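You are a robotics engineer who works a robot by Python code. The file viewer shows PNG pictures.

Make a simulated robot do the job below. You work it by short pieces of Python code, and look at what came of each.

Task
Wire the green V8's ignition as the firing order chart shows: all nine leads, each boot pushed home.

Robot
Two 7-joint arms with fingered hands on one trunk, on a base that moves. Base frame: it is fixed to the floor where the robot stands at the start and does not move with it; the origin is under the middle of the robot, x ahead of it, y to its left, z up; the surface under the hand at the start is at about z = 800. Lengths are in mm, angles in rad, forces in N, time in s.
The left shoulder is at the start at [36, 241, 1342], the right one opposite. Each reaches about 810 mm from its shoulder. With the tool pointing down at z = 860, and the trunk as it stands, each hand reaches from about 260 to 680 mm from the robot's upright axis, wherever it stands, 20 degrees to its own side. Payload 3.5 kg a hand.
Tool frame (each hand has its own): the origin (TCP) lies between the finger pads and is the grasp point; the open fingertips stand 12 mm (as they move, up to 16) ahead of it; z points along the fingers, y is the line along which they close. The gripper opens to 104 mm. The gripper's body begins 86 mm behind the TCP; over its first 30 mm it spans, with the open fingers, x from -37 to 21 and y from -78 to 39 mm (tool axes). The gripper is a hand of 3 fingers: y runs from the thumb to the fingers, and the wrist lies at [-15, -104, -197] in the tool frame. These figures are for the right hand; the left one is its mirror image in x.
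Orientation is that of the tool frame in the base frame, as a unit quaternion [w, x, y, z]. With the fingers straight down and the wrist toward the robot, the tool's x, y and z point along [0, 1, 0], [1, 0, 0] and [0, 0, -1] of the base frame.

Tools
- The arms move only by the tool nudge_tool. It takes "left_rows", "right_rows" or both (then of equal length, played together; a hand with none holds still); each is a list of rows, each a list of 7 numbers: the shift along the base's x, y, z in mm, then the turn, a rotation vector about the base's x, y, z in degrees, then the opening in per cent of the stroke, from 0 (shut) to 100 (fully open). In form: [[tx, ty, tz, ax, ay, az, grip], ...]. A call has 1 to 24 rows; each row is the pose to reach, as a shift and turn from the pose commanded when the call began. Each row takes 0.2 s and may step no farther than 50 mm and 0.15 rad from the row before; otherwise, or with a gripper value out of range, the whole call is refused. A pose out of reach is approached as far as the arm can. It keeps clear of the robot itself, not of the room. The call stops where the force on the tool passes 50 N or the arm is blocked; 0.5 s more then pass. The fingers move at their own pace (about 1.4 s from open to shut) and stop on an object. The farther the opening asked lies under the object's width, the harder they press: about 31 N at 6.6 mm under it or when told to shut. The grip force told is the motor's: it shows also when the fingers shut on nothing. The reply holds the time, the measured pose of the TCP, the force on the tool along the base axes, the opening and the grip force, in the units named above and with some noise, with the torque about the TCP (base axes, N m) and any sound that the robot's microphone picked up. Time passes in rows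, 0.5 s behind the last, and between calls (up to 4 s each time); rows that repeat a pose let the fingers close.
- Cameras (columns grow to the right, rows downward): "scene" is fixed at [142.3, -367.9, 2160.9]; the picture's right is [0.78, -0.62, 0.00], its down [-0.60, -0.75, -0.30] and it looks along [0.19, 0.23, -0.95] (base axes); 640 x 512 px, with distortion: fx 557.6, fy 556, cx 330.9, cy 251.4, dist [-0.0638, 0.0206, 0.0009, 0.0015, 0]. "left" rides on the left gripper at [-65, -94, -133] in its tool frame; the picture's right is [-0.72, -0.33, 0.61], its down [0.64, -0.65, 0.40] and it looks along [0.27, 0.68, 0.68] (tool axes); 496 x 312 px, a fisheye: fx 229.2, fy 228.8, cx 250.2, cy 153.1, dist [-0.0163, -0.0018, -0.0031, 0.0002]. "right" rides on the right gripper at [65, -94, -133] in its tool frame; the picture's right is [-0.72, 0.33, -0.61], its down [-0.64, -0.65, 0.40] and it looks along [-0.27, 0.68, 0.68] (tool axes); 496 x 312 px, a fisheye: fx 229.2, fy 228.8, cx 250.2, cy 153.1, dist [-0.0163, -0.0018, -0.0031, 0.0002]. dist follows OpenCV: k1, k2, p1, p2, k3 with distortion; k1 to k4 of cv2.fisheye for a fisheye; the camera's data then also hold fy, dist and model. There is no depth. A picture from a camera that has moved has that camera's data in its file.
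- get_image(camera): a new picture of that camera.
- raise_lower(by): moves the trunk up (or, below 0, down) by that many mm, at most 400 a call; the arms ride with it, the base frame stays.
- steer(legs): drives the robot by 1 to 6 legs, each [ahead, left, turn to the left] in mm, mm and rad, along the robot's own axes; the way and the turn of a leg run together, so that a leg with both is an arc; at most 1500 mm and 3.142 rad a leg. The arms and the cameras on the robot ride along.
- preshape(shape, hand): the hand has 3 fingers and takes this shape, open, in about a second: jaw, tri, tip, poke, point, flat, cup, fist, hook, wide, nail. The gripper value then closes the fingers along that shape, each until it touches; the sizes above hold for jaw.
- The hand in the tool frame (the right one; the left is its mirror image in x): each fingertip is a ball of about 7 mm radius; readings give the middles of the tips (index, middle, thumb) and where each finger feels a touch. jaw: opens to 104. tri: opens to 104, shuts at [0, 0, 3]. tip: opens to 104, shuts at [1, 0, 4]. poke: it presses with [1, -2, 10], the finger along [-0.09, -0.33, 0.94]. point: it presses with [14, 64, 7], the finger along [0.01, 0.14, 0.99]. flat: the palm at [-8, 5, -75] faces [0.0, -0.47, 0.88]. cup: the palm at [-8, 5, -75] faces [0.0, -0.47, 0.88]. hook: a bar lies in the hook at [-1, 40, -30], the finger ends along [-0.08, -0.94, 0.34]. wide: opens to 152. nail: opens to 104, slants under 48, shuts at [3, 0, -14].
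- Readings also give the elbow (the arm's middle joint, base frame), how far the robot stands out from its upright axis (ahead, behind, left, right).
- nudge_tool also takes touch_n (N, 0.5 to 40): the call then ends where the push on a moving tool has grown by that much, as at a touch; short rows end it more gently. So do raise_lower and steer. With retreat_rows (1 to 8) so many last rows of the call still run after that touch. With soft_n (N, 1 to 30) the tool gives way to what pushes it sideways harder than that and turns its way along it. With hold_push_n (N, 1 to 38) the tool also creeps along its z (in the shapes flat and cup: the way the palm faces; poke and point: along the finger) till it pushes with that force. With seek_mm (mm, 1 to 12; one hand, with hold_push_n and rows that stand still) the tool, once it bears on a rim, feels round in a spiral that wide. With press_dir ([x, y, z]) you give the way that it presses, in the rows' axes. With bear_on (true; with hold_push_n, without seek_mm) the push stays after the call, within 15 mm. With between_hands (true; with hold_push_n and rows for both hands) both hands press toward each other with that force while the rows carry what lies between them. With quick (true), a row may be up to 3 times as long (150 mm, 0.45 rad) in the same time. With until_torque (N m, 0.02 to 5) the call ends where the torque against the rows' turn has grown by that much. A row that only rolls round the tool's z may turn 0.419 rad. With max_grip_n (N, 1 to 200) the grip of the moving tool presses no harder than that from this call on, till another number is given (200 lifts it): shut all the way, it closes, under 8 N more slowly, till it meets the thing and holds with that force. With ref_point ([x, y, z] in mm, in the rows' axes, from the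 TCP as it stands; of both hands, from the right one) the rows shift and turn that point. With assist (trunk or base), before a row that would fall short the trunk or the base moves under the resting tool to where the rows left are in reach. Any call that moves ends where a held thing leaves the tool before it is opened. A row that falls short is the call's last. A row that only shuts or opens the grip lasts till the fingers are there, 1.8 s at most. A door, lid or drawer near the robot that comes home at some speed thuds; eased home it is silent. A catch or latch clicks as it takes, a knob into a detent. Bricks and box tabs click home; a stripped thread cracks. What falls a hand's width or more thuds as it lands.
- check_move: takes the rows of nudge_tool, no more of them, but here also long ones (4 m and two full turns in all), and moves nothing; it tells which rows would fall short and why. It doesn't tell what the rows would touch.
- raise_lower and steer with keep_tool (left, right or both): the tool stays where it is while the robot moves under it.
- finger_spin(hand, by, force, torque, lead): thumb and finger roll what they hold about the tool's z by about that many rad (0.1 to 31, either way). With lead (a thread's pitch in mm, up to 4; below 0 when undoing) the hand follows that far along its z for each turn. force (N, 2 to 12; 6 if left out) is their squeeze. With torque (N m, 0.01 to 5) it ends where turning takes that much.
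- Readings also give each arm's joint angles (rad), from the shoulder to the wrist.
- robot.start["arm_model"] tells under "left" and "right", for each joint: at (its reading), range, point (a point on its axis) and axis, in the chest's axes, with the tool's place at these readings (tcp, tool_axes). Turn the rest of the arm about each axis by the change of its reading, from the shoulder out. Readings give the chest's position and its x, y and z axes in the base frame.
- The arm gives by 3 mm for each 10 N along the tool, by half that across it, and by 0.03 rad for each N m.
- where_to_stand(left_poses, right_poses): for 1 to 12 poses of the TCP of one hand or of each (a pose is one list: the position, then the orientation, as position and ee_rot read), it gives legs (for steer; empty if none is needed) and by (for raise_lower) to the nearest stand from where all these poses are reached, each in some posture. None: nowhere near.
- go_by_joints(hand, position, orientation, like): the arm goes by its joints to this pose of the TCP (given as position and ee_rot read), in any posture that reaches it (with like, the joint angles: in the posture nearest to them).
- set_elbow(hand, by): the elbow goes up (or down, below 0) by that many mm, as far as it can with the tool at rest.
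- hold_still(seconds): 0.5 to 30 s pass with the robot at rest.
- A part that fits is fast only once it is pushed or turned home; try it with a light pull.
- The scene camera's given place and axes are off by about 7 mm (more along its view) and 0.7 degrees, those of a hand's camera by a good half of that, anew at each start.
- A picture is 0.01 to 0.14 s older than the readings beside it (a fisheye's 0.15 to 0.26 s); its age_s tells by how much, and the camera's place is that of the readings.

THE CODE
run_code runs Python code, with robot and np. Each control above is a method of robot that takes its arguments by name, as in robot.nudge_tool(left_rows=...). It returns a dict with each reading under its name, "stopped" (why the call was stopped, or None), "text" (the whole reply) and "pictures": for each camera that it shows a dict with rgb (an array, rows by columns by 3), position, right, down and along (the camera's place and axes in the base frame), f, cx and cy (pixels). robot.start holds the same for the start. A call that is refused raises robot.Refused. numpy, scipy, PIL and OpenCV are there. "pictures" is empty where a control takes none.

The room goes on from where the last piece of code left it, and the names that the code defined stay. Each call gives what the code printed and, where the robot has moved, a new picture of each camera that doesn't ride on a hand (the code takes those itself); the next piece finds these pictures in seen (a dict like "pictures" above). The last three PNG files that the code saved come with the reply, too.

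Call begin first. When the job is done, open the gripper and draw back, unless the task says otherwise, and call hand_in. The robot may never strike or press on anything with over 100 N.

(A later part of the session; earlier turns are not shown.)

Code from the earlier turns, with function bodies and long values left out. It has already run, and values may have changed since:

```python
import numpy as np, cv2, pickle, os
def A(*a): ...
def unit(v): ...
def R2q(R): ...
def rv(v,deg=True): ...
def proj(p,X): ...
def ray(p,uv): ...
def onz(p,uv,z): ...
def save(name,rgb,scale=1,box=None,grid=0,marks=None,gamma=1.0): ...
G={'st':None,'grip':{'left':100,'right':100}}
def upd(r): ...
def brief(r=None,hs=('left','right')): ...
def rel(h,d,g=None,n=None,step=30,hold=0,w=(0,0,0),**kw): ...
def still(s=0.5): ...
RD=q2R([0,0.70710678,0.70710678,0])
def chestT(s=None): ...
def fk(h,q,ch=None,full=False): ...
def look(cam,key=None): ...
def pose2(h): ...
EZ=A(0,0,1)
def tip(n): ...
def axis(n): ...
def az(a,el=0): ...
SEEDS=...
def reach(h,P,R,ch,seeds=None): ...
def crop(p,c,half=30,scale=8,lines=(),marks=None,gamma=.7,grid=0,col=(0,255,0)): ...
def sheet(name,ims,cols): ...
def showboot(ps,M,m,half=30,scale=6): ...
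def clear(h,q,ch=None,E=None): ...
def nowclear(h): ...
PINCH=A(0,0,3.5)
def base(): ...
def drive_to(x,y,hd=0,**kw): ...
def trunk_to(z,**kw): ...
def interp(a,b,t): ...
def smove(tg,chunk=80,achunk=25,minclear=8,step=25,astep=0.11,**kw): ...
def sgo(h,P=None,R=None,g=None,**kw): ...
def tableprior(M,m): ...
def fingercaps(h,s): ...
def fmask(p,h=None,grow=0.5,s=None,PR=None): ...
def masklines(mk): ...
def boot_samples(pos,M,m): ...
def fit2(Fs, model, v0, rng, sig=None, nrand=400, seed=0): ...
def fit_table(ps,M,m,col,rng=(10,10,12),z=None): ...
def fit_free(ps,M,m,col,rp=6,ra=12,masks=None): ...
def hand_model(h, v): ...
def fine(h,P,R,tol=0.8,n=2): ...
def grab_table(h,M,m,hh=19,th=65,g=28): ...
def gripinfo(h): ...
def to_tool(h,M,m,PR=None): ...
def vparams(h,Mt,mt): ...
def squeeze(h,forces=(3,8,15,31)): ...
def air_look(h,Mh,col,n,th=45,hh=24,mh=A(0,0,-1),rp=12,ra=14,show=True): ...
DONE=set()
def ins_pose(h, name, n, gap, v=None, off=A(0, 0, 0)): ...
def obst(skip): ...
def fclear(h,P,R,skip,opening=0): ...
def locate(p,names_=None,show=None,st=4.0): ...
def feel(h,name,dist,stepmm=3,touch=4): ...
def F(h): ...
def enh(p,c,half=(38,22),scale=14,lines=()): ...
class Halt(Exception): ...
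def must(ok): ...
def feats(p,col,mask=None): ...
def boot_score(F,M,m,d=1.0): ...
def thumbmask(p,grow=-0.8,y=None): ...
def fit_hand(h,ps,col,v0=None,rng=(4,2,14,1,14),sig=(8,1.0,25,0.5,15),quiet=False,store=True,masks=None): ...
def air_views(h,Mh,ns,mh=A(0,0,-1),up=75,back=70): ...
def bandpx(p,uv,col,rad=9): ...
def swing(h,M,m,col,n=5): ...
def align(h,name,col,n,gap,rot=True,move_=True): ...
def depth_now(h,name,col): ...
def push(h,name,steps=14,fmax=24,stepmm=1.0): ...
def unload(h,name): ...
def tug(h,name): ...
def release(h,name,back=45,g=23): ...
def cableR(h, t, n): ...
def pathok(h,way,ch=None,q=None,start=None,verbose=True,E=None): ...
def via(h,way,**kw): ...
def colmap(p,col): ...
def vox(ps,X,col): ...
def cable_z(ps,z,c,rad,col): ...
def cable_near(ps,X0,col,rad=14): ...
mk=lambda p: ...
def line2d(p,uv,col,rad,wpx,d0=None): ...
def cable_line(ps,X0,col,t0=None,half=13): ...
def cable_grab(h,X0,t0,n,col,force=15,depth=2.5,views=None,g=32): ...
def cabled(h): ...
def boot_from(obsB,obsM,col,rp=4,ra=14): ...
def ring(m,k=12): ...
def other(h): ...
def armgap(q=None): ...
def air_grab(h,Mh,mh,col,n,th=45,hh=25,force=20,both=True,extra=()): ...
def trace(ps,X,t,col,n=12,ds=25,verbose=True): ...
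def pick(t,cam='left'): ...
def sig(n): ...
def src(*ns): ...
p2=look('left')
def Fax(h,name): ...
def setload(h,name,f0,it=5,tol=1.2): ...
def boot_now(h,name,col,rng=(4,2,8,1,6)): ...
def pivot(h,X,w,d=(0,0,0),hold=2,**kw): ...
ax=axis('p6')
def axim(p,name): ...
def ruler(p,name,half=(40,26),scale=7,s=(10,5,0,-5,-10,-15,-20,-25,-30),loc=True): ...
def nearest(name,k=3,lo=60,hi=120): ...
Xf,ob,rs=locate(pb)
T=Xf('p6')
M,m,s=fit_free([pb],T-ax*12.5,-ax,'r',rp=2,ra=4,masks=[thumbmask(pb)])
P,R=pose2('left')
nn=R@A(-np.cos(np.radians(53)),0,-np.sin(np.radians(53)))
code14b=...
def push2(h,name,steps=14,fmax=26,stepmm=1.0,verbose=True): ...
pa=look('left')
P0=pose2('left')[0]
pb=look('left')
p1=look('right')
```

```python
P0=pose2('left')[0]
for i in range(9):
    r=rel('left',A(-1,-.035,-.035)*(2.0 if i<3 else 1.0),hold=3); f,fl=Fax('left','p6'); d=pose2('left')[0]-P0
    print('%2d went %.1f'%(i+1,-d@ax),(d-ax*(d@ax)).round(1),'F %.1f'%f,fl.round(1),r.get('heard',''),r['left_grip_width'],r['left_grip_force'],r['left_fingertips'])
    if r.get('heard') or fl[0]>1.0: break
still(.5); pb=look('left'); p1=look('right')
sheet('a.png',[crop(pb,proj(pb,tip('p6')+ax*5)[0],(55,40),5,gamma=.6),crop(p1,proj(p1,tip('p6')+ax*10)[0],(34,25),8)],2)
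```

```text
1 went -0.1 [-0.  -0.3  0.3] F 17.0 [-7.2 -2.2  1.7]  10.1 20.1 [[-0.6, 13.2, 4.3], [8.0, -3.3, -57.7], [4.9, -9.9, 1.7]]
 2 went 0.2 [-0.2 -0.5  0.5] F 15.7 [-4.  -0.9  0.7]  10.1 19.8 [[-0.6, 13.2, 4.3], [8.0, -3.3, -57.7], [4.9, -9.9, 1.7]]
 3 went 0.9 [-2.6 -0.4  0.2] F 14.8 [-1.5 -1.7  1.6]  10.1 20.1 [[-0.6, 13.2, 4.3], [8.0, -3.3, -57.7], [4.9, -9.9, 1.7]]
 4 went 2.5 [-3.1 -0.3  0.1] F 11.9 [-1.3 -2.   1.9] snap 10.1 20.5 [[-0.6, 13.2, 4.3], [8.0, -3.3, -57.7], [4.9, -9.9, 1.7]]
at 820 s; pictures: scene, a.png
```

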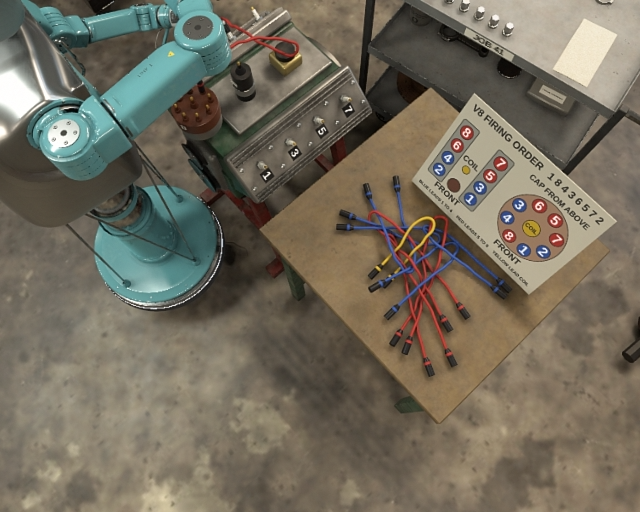

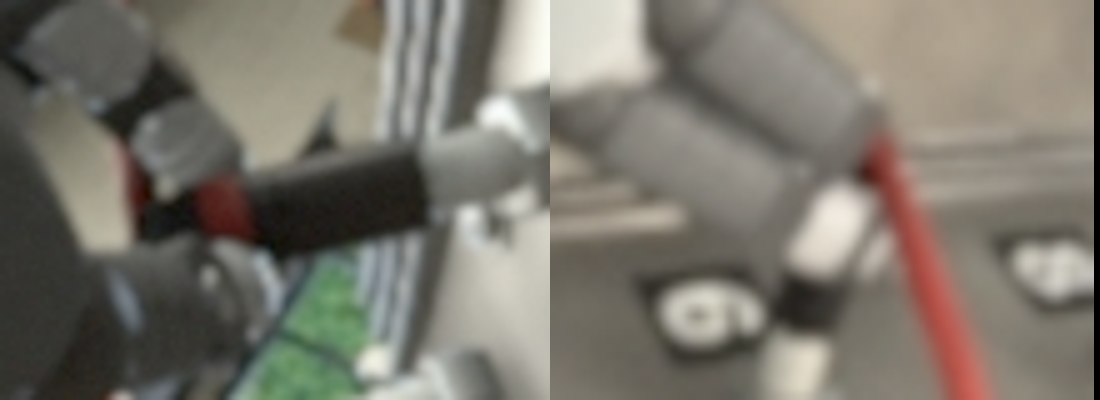

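```python
f,fl=Fax('left','p6'); rel('left',fl*0.5,hold=2)
push2('left','p6',steps=4,fmax=15)
print(setload('left','p6',0,it=6))
P0=pose2('left')[0]
for i in range(3):
    r=rel('left',ax*1.2,hold=2); print('pull %.1f'%Fax('left','p6')[0],'moved %.1f'%((pose2('left')[0]-P0)@ax),r.get('heard',''))
    if Fax('left','p6')[0]<-3: break
setload('left','p6',0)
rel('left',(0,0,0),g=23,hold=1,max_grip_n=200); gripinfo('left')
P,R=pose2('left'); nn=unit(-R[:,2]-ax*(-R[:,2]@ax))
rel('left',nn*28+ax*4,n=6,touch_n=5); print(F('left'))
still(.5); pb=look('left'); p1=look('right')
DONE.add('p6')
sheet('a.png',[ruler(pb,'p6',half=(55,40),scale=5),crop(p1,proj(p1,tip('p6')+ax*10)[0],(34,25),8)],2)
```

```text
1 went 0.0 [-0.1 -0.   0. ] F 12.0 [-0.7 -1.2  1.1]  10.1 19.8 [4.9, -9.9, 1.7]
 2 went 0.6 [-0.6 -0.4  0.4] F 13.1 [-1.1 -0.8  0.8]  10.1 20.3 [4.9, -9.9, 1.7]
 3 went 1.0 [-1.1 -0.3  0.2] F 14.4 [-1.1 -1.3  1.2]  10.1 20.1 [4.9, -9.9, 1.7]
 4 went 1.6 [-0.9 -0.1  0.1] F 14.4 [-0.9 -1.2  1.1]  10.1 19.9 [6.4, -10.8, 2.4]
(0.80899049008644, array([ 0.13, -0.69,  0.7 ]))
pull -0.4 moved 0.3 
pull -1.7 moved 1.8 
pull -2.9 moved 0.9 
left w 26.9 gf 0.1 tips [[-0.2, 20.2, 4.8], [9.1, -3.9, -48.0], [-0.4, -19.9, 2.6]] touch None
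[-0.2  0.3  0.7]
p6 [-2.1  1.  -1.2] {'coil': [0.7, 0.1], 'p4': [-0.2, -0.0]} dist 201 view 79
at 839 s; pictures: scene, a.png
```

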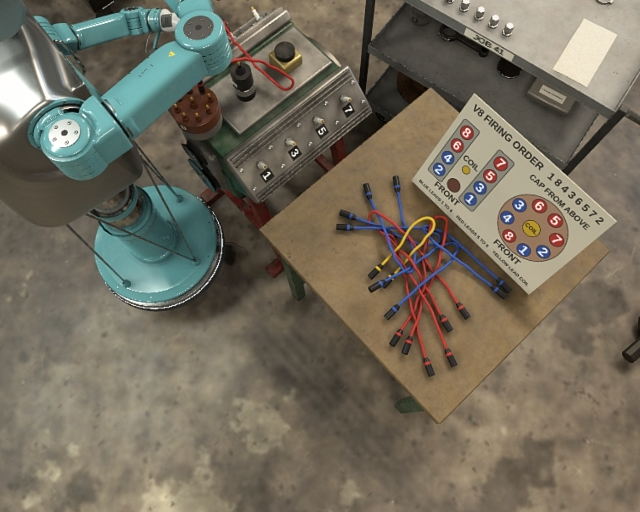

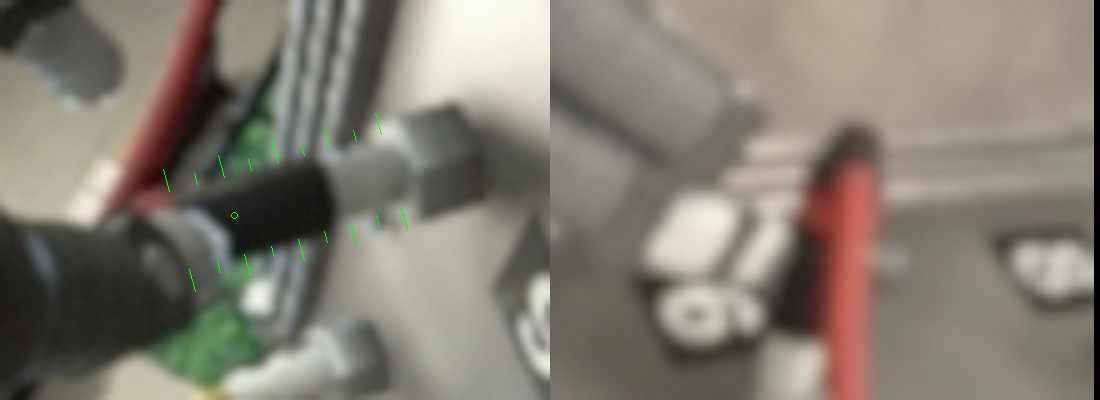

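```python
Pl,Rl=pose2('left')
via('left',[(Pl+A(-45,40,15),Rl),(Pl+A(-90,90,110),Rl)])
Pr,Rr=pose2('right')
via('right',[(A(500,470,1160),Rr),(A(430,280,1150),RD)])
trunk_to(1380,keep_tool='both')
Pl,Rl=pose2('left')
via('left',[(A(450,780,1080),interp((Pl,Rl),(Pl,RD),.5)[1]),(A(430,745,1150),RD)])
upd(robot.preshape(shape='jaw',hand='left')); G['grip']['left']=30
upd(robot.preshape(shape='tip',hand='right')); G['grip']['right']=36
rel('left',(0,0,0)); rel('right',(0,0,0)); brief()
still(.5); p1=look('right'); p2=look('left'); save('a.png',p2['rgb'],2)
```

```text
left path ok: margin 0.46 clearance 92 q [-0.16  0.15  0.42  1.76  1.95 -1.16 -2.13]
right path ok: margin 0.10 clearance 222 q [ 1.84  1.15 -1.56  2.41  1.16 -1.45  1.29]
left path fails in leg 1 at [ 443.33  768.33 1103.33] q [ 1.89  1.24 -2.55  2.37  2.84  0.83 -1.35] 4.7 0.06
Traceback (most recent call last):
  File "code137", line 7, in <module>
    via('left',[(A(450,780,1080),interp((Pl,Rl),(Pl,RD),.5)[1]),(A(430,745,1150),RD)])
    ~~~^^^^^^^^^^^^^^^^^^^^^^^^^^^^^^^^^^^^^^^^^^^^^^^^^^^^^^^^^^^^^^^^^^^^^^^^^^^^^^^
  File "code76", line 18, in via
    if r is None or r[2]<8: raise Halt('no path')
                            ^^^^^^^^^^^^^^^^^^^^^
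Halt: no path
at 850 s; pictures: scene
```

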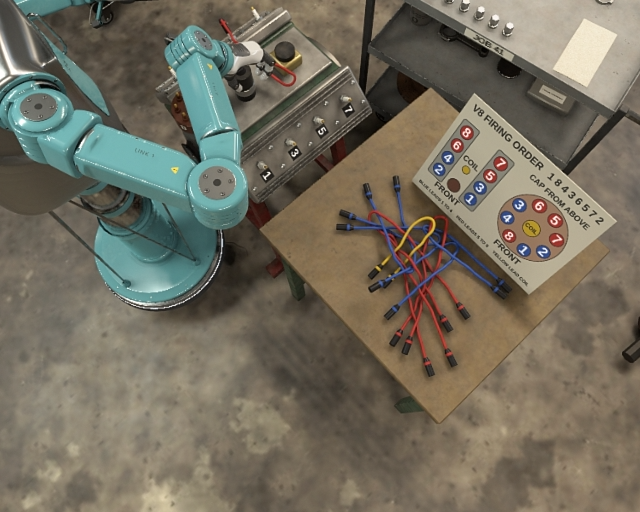

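```python
brief(); print(SEEDS)
Pl,Rl=pose2('left')
via('left',[(Pl+A(-10,110,30),Rl)])
Pn=A(450,880,1080); r=reach('left',Pn,RD,chestT()); print(r)
q0=A(G['st']['left_joint angles'])
print([min(clear('left',q0+(r[0]-q0)*t).values()) for t in np.linspace(0,1,11)])
print([fk('left',q0+(r[0]-q0)*t)[0].round() for t in np.linspace(0,1,6)])
```

```text
L [444.1 764.2 970. ] F [0.3, 0.2, 0.3] T [-0.03, 0.0, 0.02] w 23.1 gf 0.2 q [-0.133, 0.394, 0.051, 1.342, 2.4, -1.044, -2.615]
R [ 429.5  280.1 1148. ] F [-0.2, 0.1, 0.4] T [0.0, -0.01, 0.01] w 41.7 gf 0.0 q [1.372, 1.127, -1.443, 2.372, 0.827, -1.395, 1.304]
  t 849.6 stopped None base [21.7, 513.1, 0.008] chest [34.2, 511.0, 1376.9] {}
[array([ 0.9,  0.7, -1.1,  1.7,  0.5, -1.2,  1. ]), array([ 0.3,  0.1, -0.3,  1.8,  0. , -1.2,  0.3]), array([ 1.2,  0.9, -1.1,  1.3,  1.8, -0.8, -0.5]), array([ 1.2,  0.9, -1.2,  1.3, -0.8, -1.2,  1.5]), array([ 1.2,  0.9, -1.2,  1.3, -1.5,  0.8,  2.5])]
left path ok: margin 0.54 clearance 224 q [-0.01  0.32  0.56  1.2   2.04 -1.47 -2.34]
  off left 4.4 mm 0.2 deg
(array([ 0.72,  1.38, -0.97,  2.09,  0.82, -0.94,  0.87]), np.float64(0.4255727215892193))
[291, 285, 276, 271, 269, 271, 279, 293, 312, 335, 358]
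[array([ 433.,  874., 1000.]), array([ 447.,  815., 1012.]), array([ 445.,  808., 1018.]), array([ 446.,  830., 1030.]), array([ 449.,  858., 1052.]), array([ 450.,  880., 1080.])]
at 852 s; pictures: scene
```

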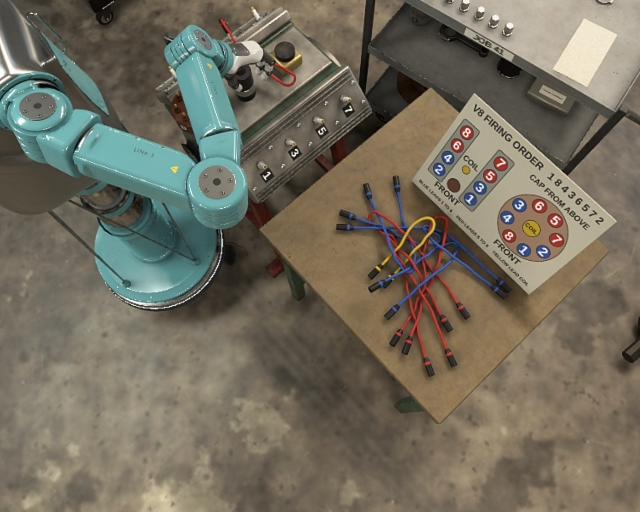

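```python
def byj(h,P,R,q):
    r=upd(robot.go_by_joints(hand=h,position=list(map(float,P)),orientation=list(map(float,R2q(R))),like=list(map(float,q))))
    if r['stopped']: print('STOPPED',r['stopped'])
    return r
byj('left',Pn,RD,r[0])
must(sgo('left',A(470,750,1140),RD)); must(sgo('right',A(470,250,1140),RD))
upd(robot.preshape(shape='jaw',hand='left')); G['grip']['left']=30
upd(robot.preshape(shape='tip',hand='right')); G['grip']['right']=36
rel('left',(0,0,0)); rel('right',(0,0,0)); brief()
still(.5); p2=look('left'); save('a.png',p2['rgb'],2)
drive_to(10,-300); brief()
p1=look('right'); p2=look('left'); p3=look('scene'); save('b.png',p2['rgb'],2); save('c.png',p3['rgb'],4,(310,160,540,390))
```

```text
L [ 468.5  747.1 1141.8] F [-0.4, -0.1, 0.0] T [-0.02, 0.02, -0.02] w 30.1 gf 0.1 q [0.93, 0.958, -0.925, 2.204, 0.744, -1.51, 1.019]
R [ 467.6  248.6 1137.2] F [-0.3, -0.8, -0.8] T [-0.01, 0.0, 0.01] w 34.1 gf 0.0 q [1.347, 1.169, -1.436, 2.21, 0.853, -1.236, 1.141]
  t 864.6 stopped None base [21.7, 513.1, 0.008] chest [34.5, 512.6, 1379.5] {'left_mean force': [0.04, -0.03, -0.11], 'right_mean force': [-0.06, 0.12, -0.04], "right joints allow a turn about the tool's z of": [1.92, -3.84]}
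L [ 458.3  -58.6 1141.5] F [0.6, -0.8, 0.1] T [0.02, -0.03, -0.01] w 30.2 gf 0.0 q [0.93, 0.958, -0.925, 2.204, 0.744, -1.51, 1.019]
R [ 460.5 -556.2 1138.3] F [0.5, -0.6, -0.4] T [0.02, 0.02, 0.01] w 36.9 gf 0.0 q [1.347, 1.168, -1.436, 2.208, 0.855, -1.236, 1.14]
  t 870.5 stopped None base [14.5, -294.9, 0.018] chest [23.9, -296.3, 1379.4] {'left_mean force': [-0.14, 0.04, -0.15], 'right_mean force': [-0.03, -0.04, 0.25]}
at 870 s; pictures: scene, a.png, b.png, c.png
```

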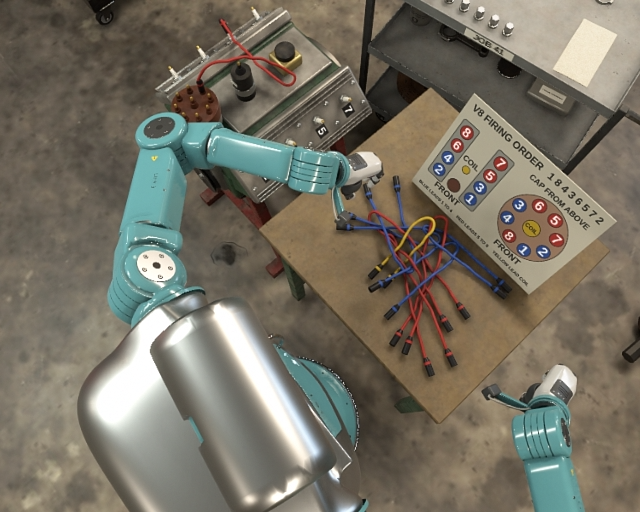

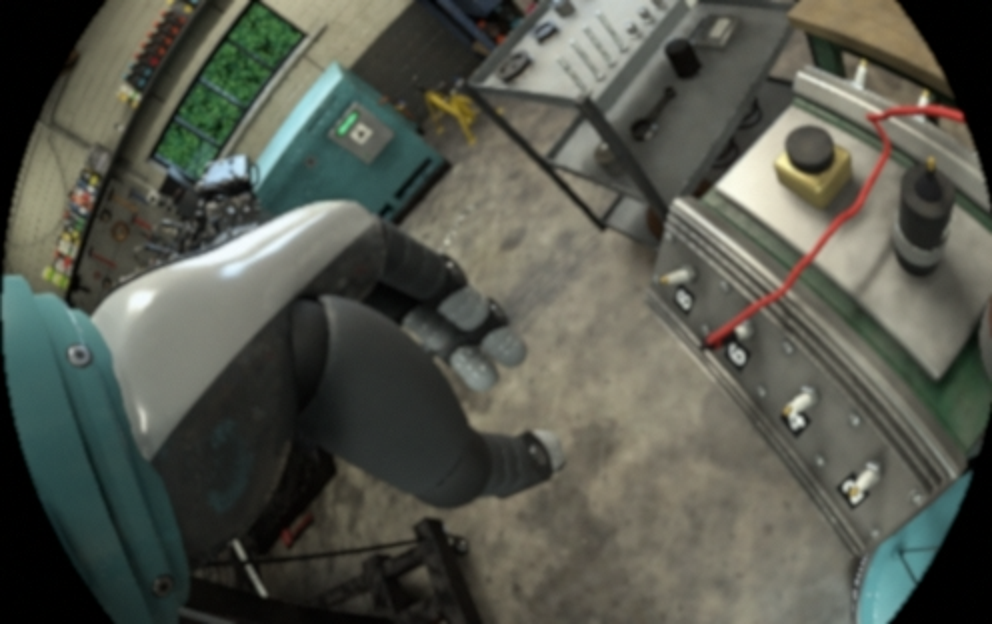

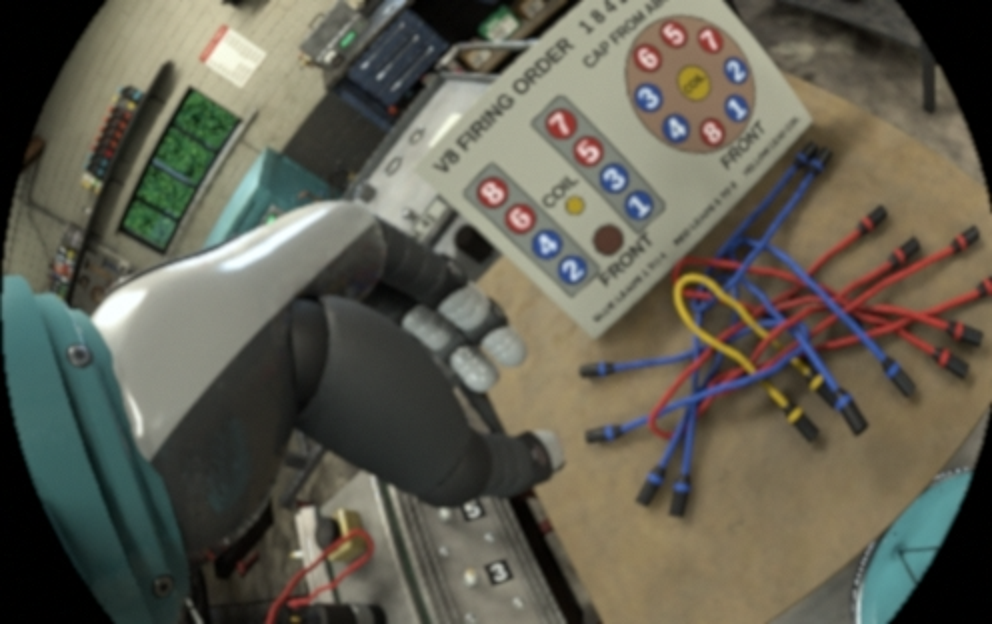

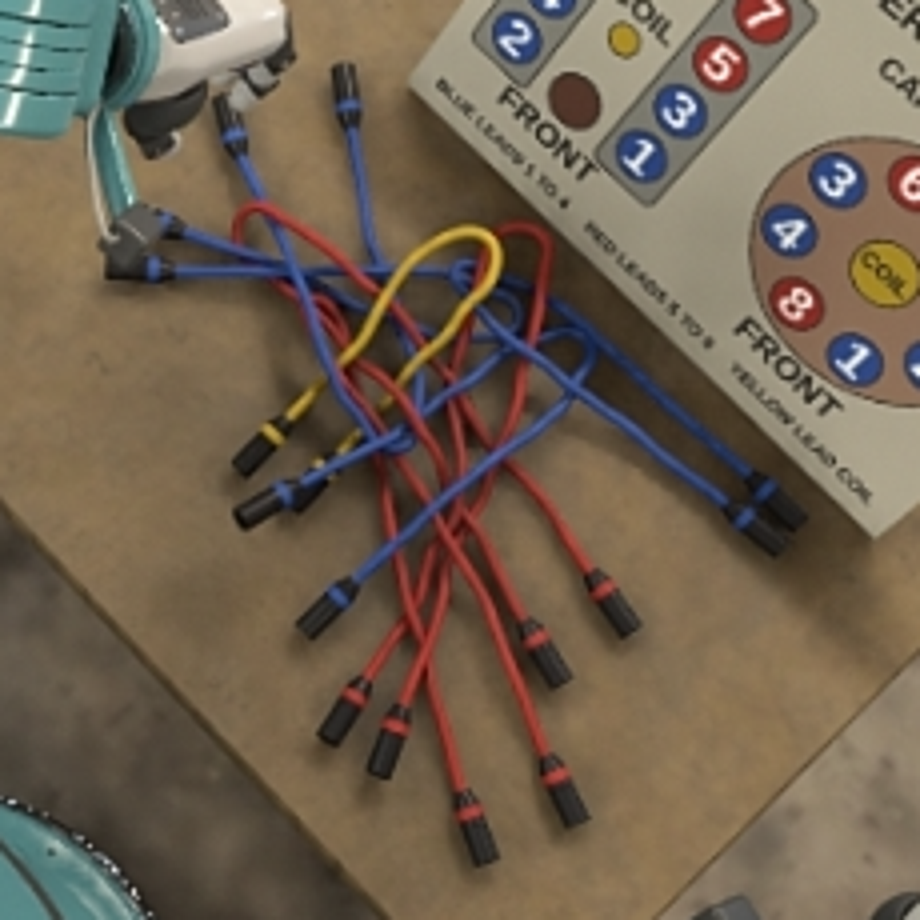

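```python
X0=onz(p3,A(310+255/4,160+207/4),825); print(X0)
Rv=rv((0,0,-45))@RD
trunk_to(1300,keep_tool='both')
r=reach('left',A(X0[0],X0[1],815),Rv,chestT()); print(r, clear('left',r[0]))
via('left',[(A(X0[0]+10,X0[1]+50,960),Rv)]); still(.5); pa=look('left')
via('left',[(A(X0[0]+75,X0[1]-20,930),Rv)]); still(.5); pb=look('left')
save('a.png',pa['rgb'],2,marks=[proj(pa,X0)[0]]); save('b.png',pb['rgb'],2,marks=[proj(pb,X0)[0]])
```

```text
[542.17 -35.78 825.  ]
(array([ 0.9 ,  0.7 , -1.29,  1.11,  1.59, -0.57, -0.68]), np.float64(1.070285489501939)) {'upper': 279, 'fore': 164, 'wrist': 108, 'cam': 126, 'palm': 67}
left path ok: margin 0.34 clearance 192 q [ 0.96  0.91 -0.99  1.38  1.5  -0.94 -0.54]
left path ok: margin 0.95 clearance 123 q [ 1.02  0.55 -0.93  1.    1.34 -0.96 -0.62]
at 879 s; pictures: scene, a.png, b.png
```

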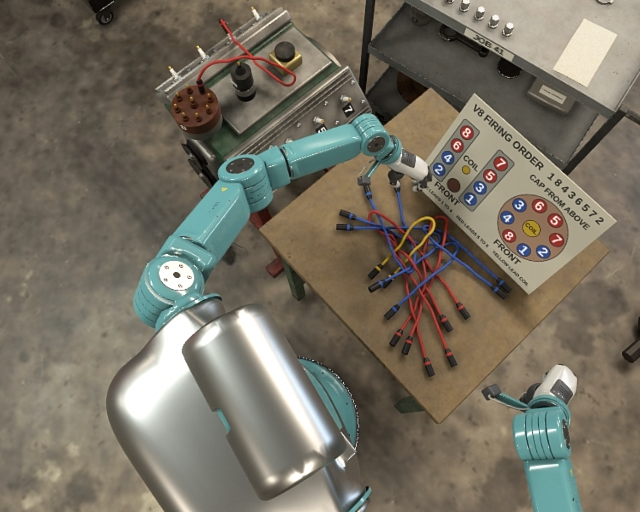

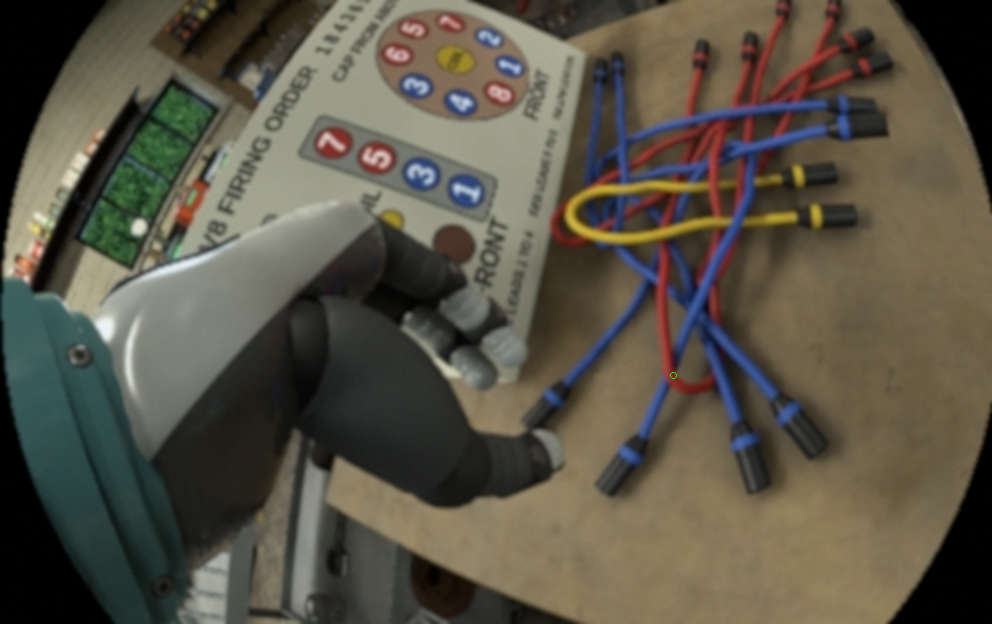

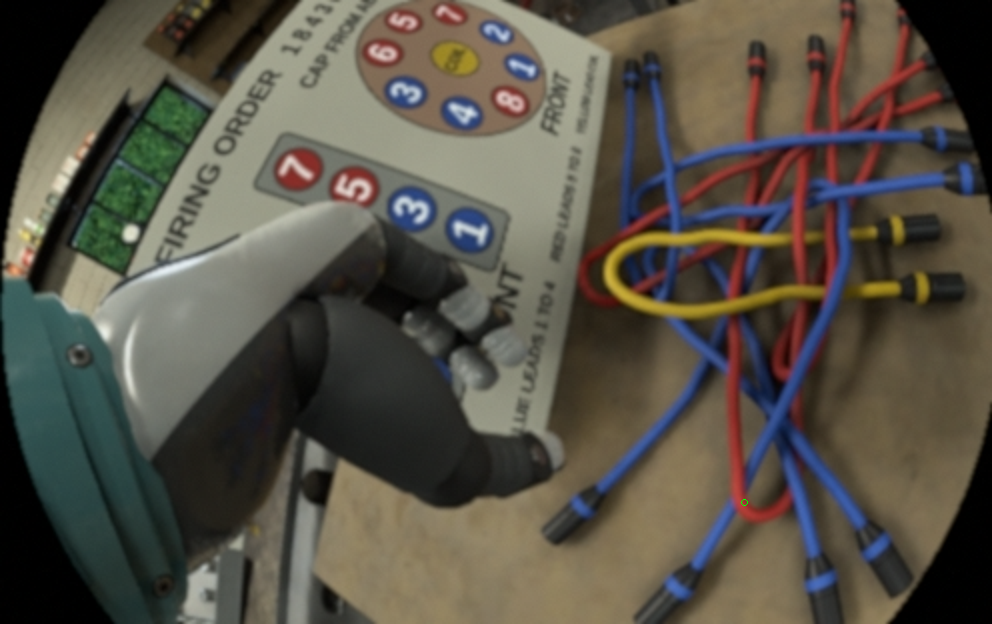

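```python
code15='''
def along_ray(p,uv,others,col,z0=800,z1=900):
    d=ray(p,A(uv)); zs=np.arange(z0,z1,.5); X=np.array([p['position']+d*(z-p['position'][2])/d[2] for z in zs])
    s=vox(others,X,col); i=np.where(s>0.35)[0]
    return [X[int(np.average(g,weights=s[g]))].round(1) for g in np.split(i,np.where(np.diff(i)>1)[0]+1) if len(g)]
'''
exec(code15); open('lib15.py','w').write(code15)
for uv in [(735,340),(735,380),(736,420),(738,460),(744,500),(760,516),(782,504),(795,450)]:
    print('r',uv,along_ray(pb,A(uv)/2-.5,[pa,p3,p2],'r'))
for uv in [(820,320),(790,385),(765,440),(720,530),(700,345),(745,385),(700,380)]:
    print('b',uv,along_ray(pb,A(uv)/2-.5,[pa,p3,p2],'b'))
```

```text
r (735, 340) [array([ 564.2, -120.1,  821.5])]
r (735, 380) [array([558.4, -95. , 832.5])]
r (736, 420) [array([554.3, -74.9, 832. ])]
r (738, 460) [array([549.5, -55.6, 830.5])]
r (744, 500) [array([542.8, -36.9, 824.5])]
r (760, 516) [array([533.9, -30. , 813. ])]
r (782, 504) [array([523.8, -37.7, 812.5])]
r (795, 450) []
b (820, 320) [array([ 515.9, -129.9,  829. ])]
b (790, 385) [array([529.4, -95.8, 827.5])]
b (765, 440) [array([538.5, -67.6, 825. ])]
b (720, 530) [array([552. , -19.7, 819.5])]
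b (700, 345) []
b (745, 385) [array([556.6, -97.6, 813. ])]
b (700, 380) [array([ 586. , -100.2,  805.5])]
at 879 s; pictures: none, as the robot has not moved
```

```python
X,t,info=cable_line([pa,pb,p2,p3],A(557.5,-91,832.5),'r',unit(A(.2,-.98,0))); print(X,t,info)
t0=unit(A(t[0],t[1],0)); R=cableR('left',t0,EZ)
via('left',[(X+A(0,0,70),R),(X+A(0,0,30),R)],g=17); still(.5); pc=look('left')
X,t,info=cable_line([pa,pb,pc,p3],X,'r',t0); print(X,t,info)
save('a.png',pc['rgb'],4,(180,100,400,290),marks=[proj(pc,X)[0]])
```

```text
[558.63 -91.27 831.02] [ 0.05 -0.97  0.23] {'sc': [0.92, 0.93, 0.91, 0.93], 'cond': 0.09, 'res': array([-0.1, -0.1, -0. ,  0.3])}
left path ok: margin 0.85 clearance 113 q [ 0.74  0.55 -1.02  1.48  0.35 -1.05  0.93]
[558.59 -91.26 831.22] [ 0.11 -0.99 -0.02] {'sc': [0.93, 0.92, 0.61, 0.93], 'cond': 0.12, 'res': array([-0.2, -0.1,  0. ,  0.2])}
at 883 s; pictures: scene, a.png
```

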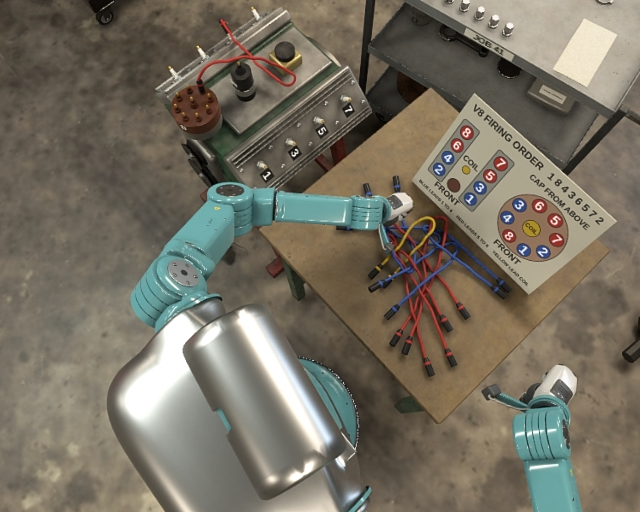

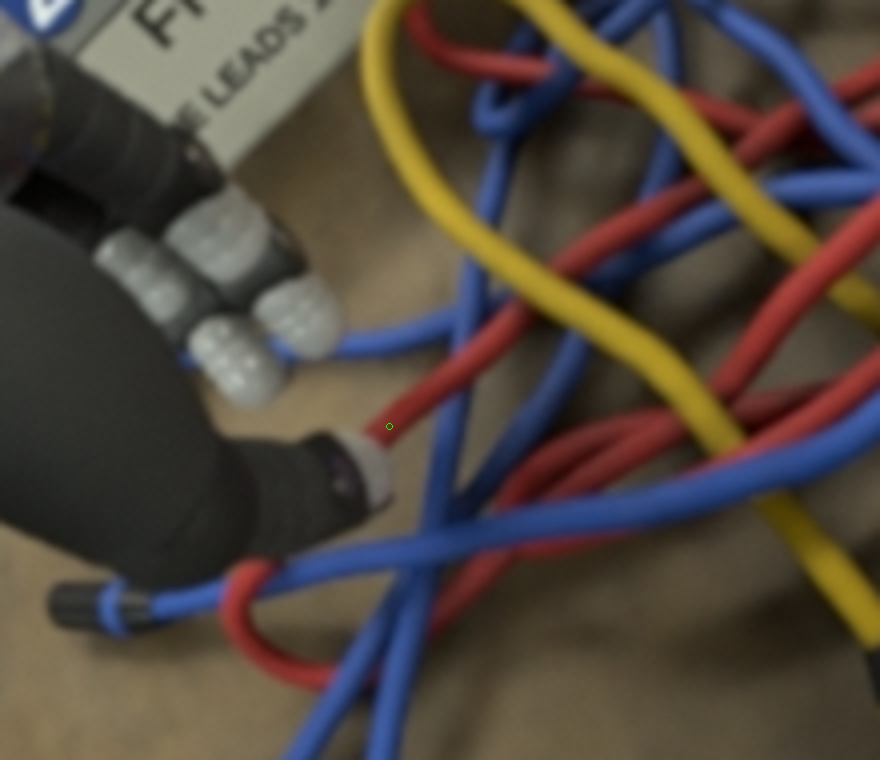

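```python
must(sgo('left',X+A(-75,60,35),R)); still(.5); pd=look('left')
X,t,info=cable_line([pa,pb,pc,pd],X,'r',t0); print(X,t,info)
code15b='''
def pinch_cable(h,X,R,g=17,force=15,depth=2.5,pre=25):
    sx=1 if h=='right' else -1
    P=X-R[:,2]*depth+R[:,0]*1.5*sx
    must(sgo(h,P-R[:,2]*pre,R,g=g)); fine(h,P-R[:,2]*pre,R)
    r=rel(h,P-pose2(h)[0],n=5,hold=1,touch_n=5); print('off aim',(pose2(h)[0]-P).round(1),F(h))
    still(.5); p4=look(h)
    squeeze(h,(force,)); cabled(h); still(.5); p5=look(h)
    sheet('a.png',[crop(p,proj(p,X)[0],55,5,marks=[proj(p,X)[0]]) for p in (p4,p5)],2)
'''
exec(code15b); open('lib15.py','a').write(code15b)
pinch_cable('left',X,R)
```

```text
off left 4.1 mm 0.2 deg
[558.08 -91.34 832.49] [ 0.1  -1.   -0.03] {'sc': [0.93, 0.93, 0.59, 0.82], 'cond': 0.21, 'res': array([-0.2,  0.2, -0.2,  0.2])}
off aim [-0.6  0.2  0.6] [0.  0.3 0.5]
15 left w 0.0 gf 14.9 tips [[-7.3, 4.6, 5.2], [11.6, 4.9, 4.7], [0.0, -13.3, 4.9]] touch None
left tip spread 18.1 gf 14.9
at 892 s; pictures: scene, a.png
```

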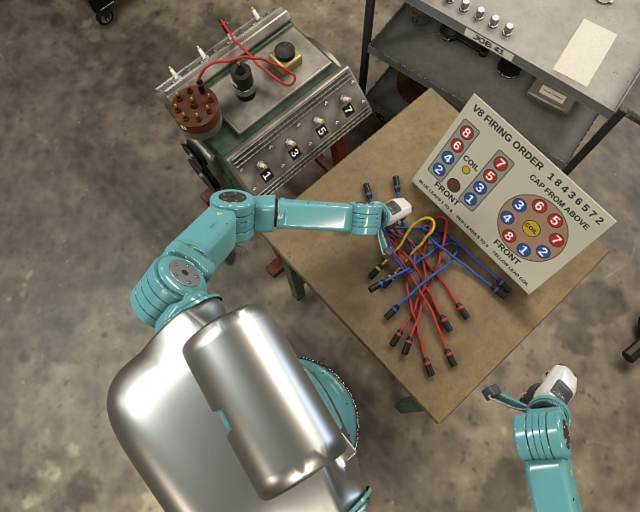

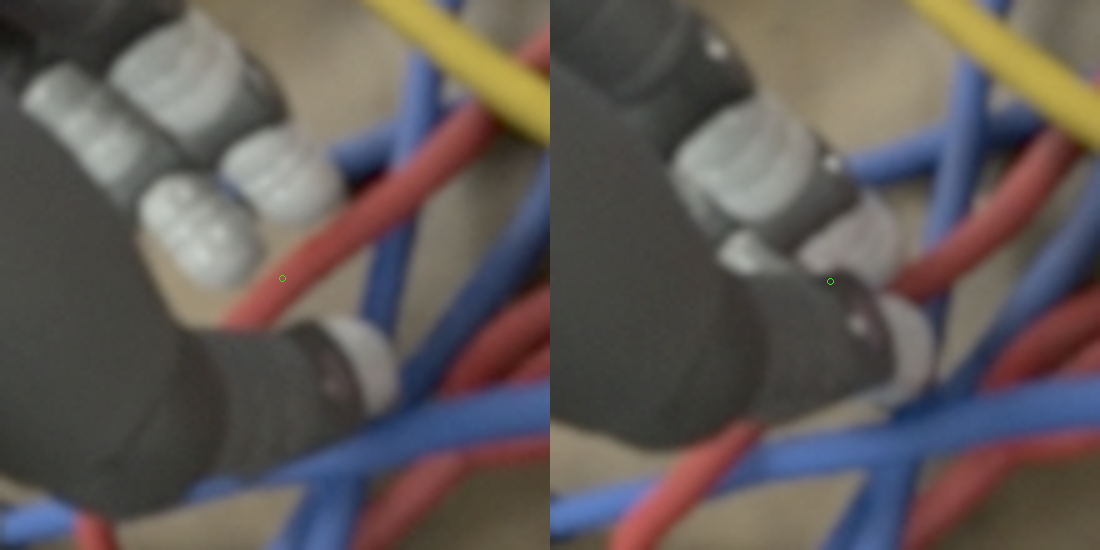

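```python
code15c='''
def drag(h,d,step=8,chunk=40,fmax=5,w=(0,0,0)):
    d=A(d); n=int(np.ceil(np.linalg.norm(d)/chunk))
    for i in range(n):
        r=rel(h,d/n,step=step,hold=2,w=A(w)/n); f=F(h)
        ft=A(r[h+'_fingertips']); sp=(ft[0,1]+ft[1,1])/2-ft[2,1]
        print(pose2(h)[0].round(),f.round(1),'spread %.1f'%sp,r.get('heard',''),min(nowclear(h).values()))
        if r['stopped'] or np.linalg.norm(f)>fmax or sp<12 or min(nowclear(h).values())<15: return False
    return True
def heap_pic(name='c.png',box=(300,130,540,390),scale=4):
    p=look('scene'); save(name,p['rgb'],scale,box); return p
'''
exec(code15c); open('lib15.py','a').write(code15c)
drag('left',(-15,160,25))
still(.5); pa=look('left'); save('a.png',pa['rgb'],2); heap_pic()
```

```text
[555. -60. 839.] [ 0.2 -1.9  0.2] spread 16.1  90
[553. -31. 845.] [-0.4 -1.8 -1. ] spread 16.5  96
[548.   4. 849.] [-0.2 -1.5 -1.3] spread 16.5  101
[546.  35. 855.] [ 0.2 -1.4 -1.1] spread 16.5  107
[543.  67. 861.] [-0.  -1.1 -2.1] spread 16.5  113
at 902 s; pictures: scene, a.png, c.png
```

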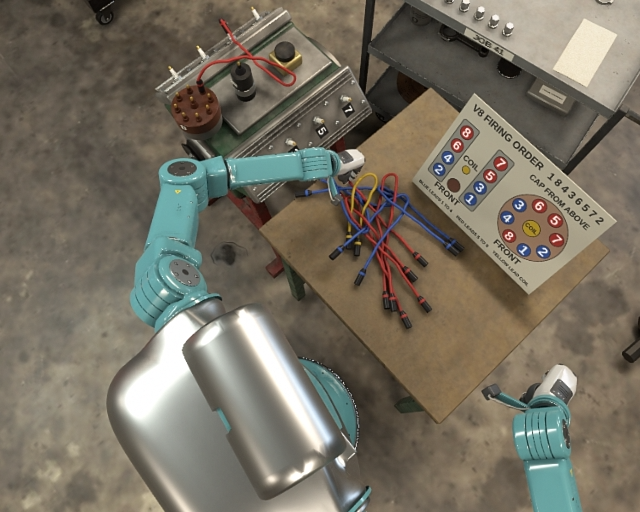

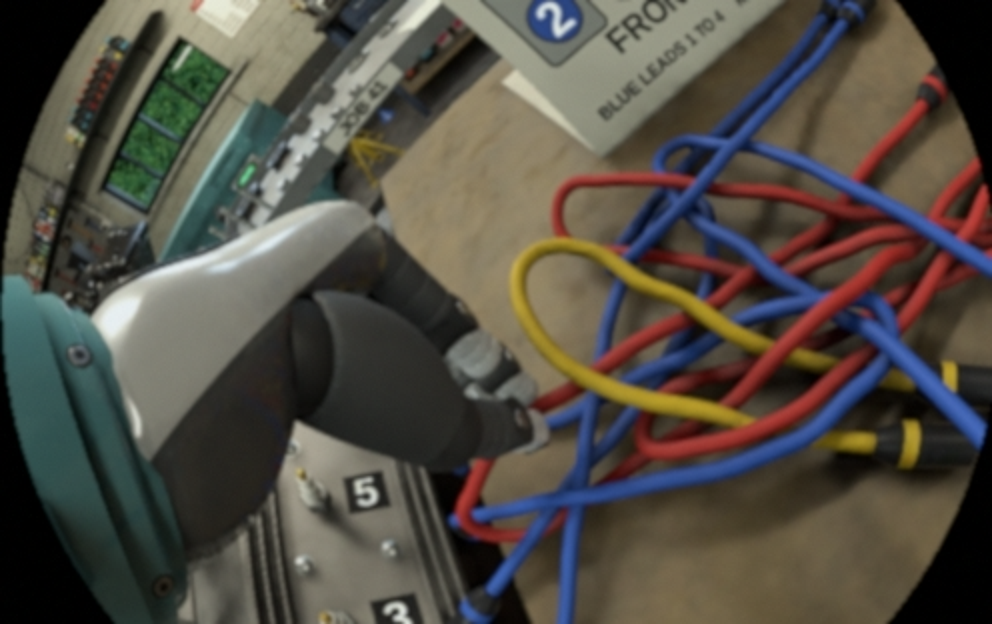

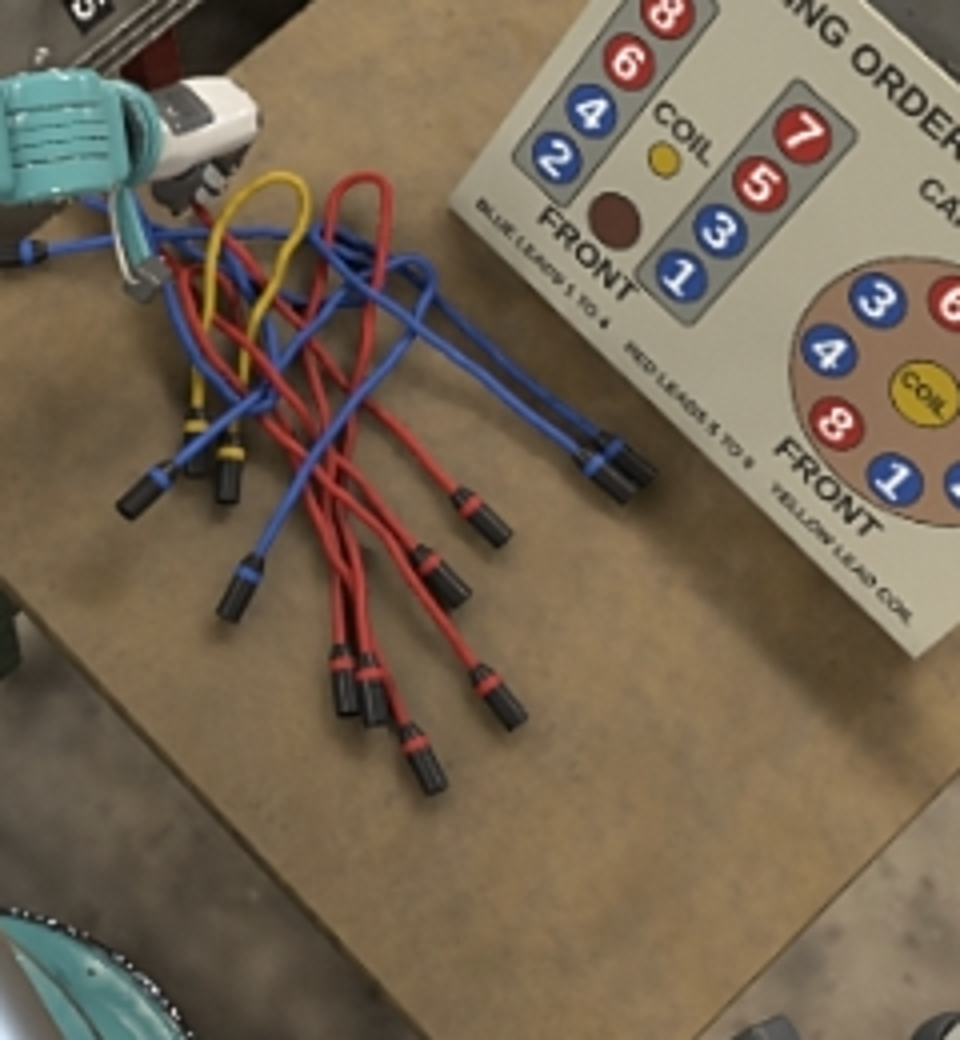

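```python
p3=look('scene')
S=lambda u,v,z=810,b=(300,130):onz(p3,A(b[0]+u/4-.5,b[1]+v/4-.5),z)
for uv in [(345,685),(372,690),(345,600),(362,600),(425,760),(497,700),(440,575),(480,520),(330,500),(20,252)]: print(uv,S(*uv).round())
upd(robot.preshape(shape='jaw',hand='right')); G['grip']['right']=45
Xb=S(352,610)
Rr=rv((0,0,0))@RD
via('right',[(A(480,-400,1040),Rr),(Xb+A(30,-70,110),Rr)]); still(.5); pa=look('right'); print(armgap())
save('a.png',pa['rgb'],2,marks=[proj(pa,Xb)[0]])
```

```text
(345, 685) [ 419. -232.  810.]
(372, 690) [ 430. -245.  810.]
(345, 600) [ 454. -190.  810.]
(362, 600) [ 463. -197.  810.]
(425, 760) [ 428. -298.  810.]
(497, 700) [ 487. -297.  810.]
(440, 575) [ 511. -215.  810.]
(480, 520) [ 555. -203.  810.]
(330, 500) [ 489. -134.  810.]
(20, 252) [439. 122. 810.]
right path ok: margin 0.25 clearance 172 q [ 1.17  0.17 -1.62  1.61  0.45 -1.43  1.57]
(155, 'cam', 'cam')
at 910 s; pictures: scene, a.png
```

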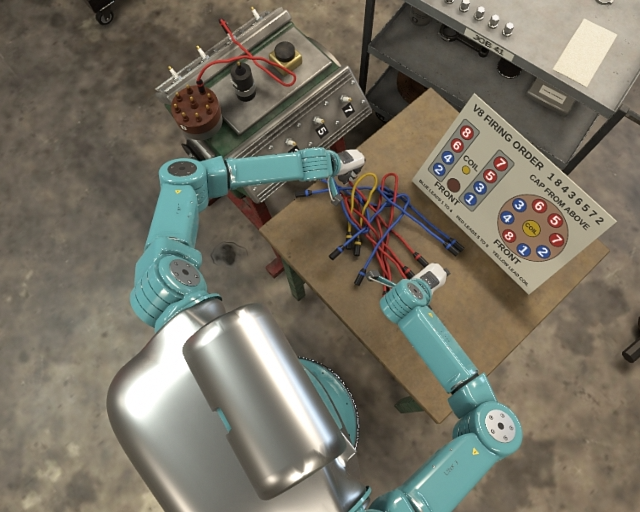

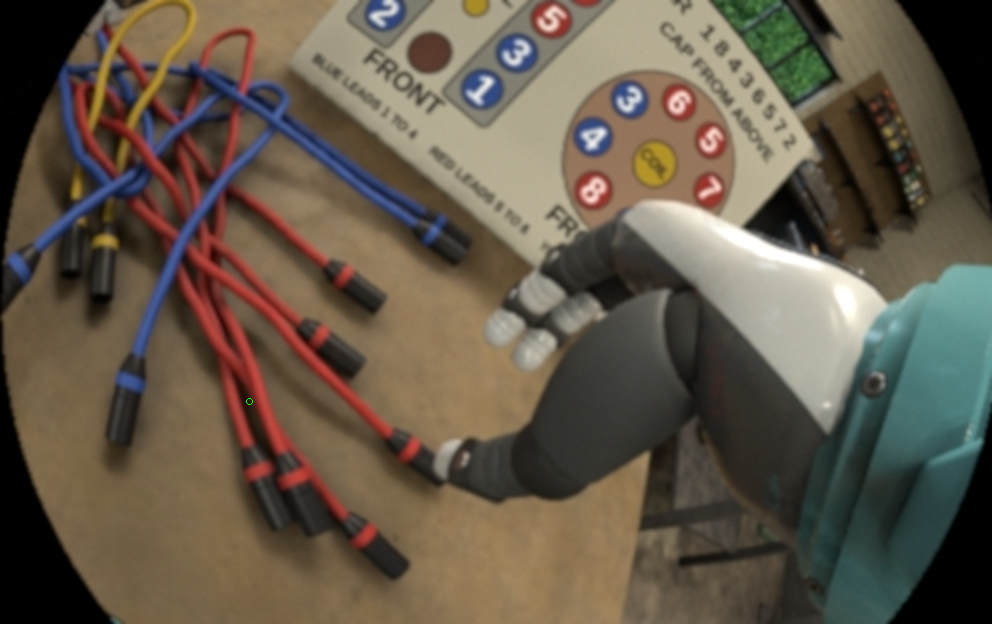

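```python
must(sgo('right',Xb+A(-50,-30,70),Rr)); still(.5); pb=look('right')
for uv in [(222,345),(228,385),(240,430),(236,335),(252,375),(268,420),(238,372),(255,420),(325,497),(200,300)]:
    print(uv,along_ray(pa,A(uv)/2-.5,[pb,p3],'r',795,850))
save('a.png',pb['rgb'],2,marks=[proj(pb,Xb)[0]])
```

```text
(222, 345) [array([ 466. , -167.7,  816. ])]
(228, 385) [array([ 450.1, -184.1,  820.5])]
(240, 430) [array([ 438.3, -202.5,  807.5]), array([ 431.2, -202.7,  841. ])]
(236, 335) [array([ 479.2, -168.7,  807. ]), array([ 463.9, -174.5,  847.5])]
(252, 375) [array([ 466.4, -190.2,  810. ])]
(268, 420) [array([ 451.3, -211.4,  813. ])]
(238, 372) [array([ 460.7, -183.6,  815.5])]
(255, 420) [array([ 450.8, -206. ,  796.5]), array([ 443.5, -205.8,  826. ])]
(325, 497) []
(200, 300) [array([ 477.3, -141.1,  814. ]), array([ 465.1, -149.5,  846. ])]
at 913 s; pictures: scene, a.png
```

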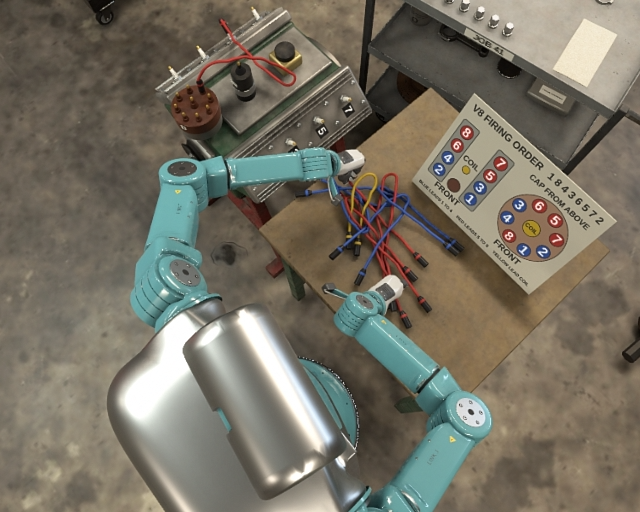

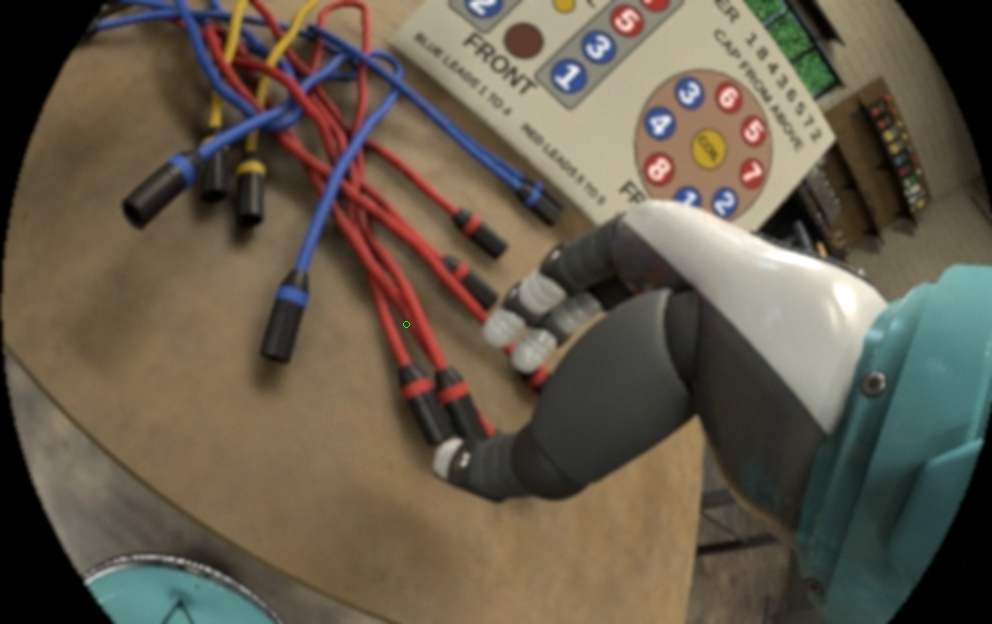

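```python
Rr=cableR('right',az(56),EZ); Xb=A(454,-194,812.5)
via('right',[(Xb+A(0,0,40),Rr)],g=38); fine('right',Xb+A(0,0,20),Rr)
rel('right',(0,0,-21),n=6,hold=1,touch_n=3); print(pose2('right')[0],F('right'))
rel('right',(0,0,0.7))
squeeze('right',(22,)); cabled('right'); still(.5); pa=look('right')
for i in range(4):
    r=rel('right',(-3,-25,1.5),step=7,hold=2); print(F('right').round(1),F('left').round(1),r.get('heard','')); cabled('right'); cabled('left')
    if np.linalg.norm(F('left'))>9: break
still(.5); pb=look('right'); pc=look('left')
sheet('a.png',[crop(p,(250,190),70,4) for p in (pa,pb)],2); save('b.png',pc['rgb'],2); p3=heap_pic()
```

```text
right path ok: margin 0.05 clearance 105 q [ 0.92 -0.35 -1.51  0.88  0.24 -1.61  1.94]
[ 453.92 -193.13  831.33] [1.  0.8 0.2]
22 right w 0.0 gf 22.0 tips [[6.7, 4.5, 3.4], [-10.2, 3.0, 4.2], [-1.4, -6.7, 3.4]] touch None
right tip spread 10.4 gf 22.0
[ 0.1 -0.2 -0.3] [-0.4 -0.6 -1.1] 
right tip spread 5.3 gf 21.6
left tip spread 15.9 gf 14.9
[-0.2 -0.2 -0.5] [-0.  -0.2 -1.2] 
right tip spread 3.3 gf 22.3
left tip spread 15.9 gf 14.9
[ 0.   0.3 -0.3] [ 0.1  0.1 -1. ] 
right tip spread 3.3 gf 22.3
left tip spread 15.9 gf 14.9
[ 0.  -0.2  0.7] [-0.1 -0.1 -1.1] 
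right tip spread 3.3 gf 22.3
left tip spread 15.9 gf 15.2
at 928 s; pictures: scene, a.png, b.png, c.png
```

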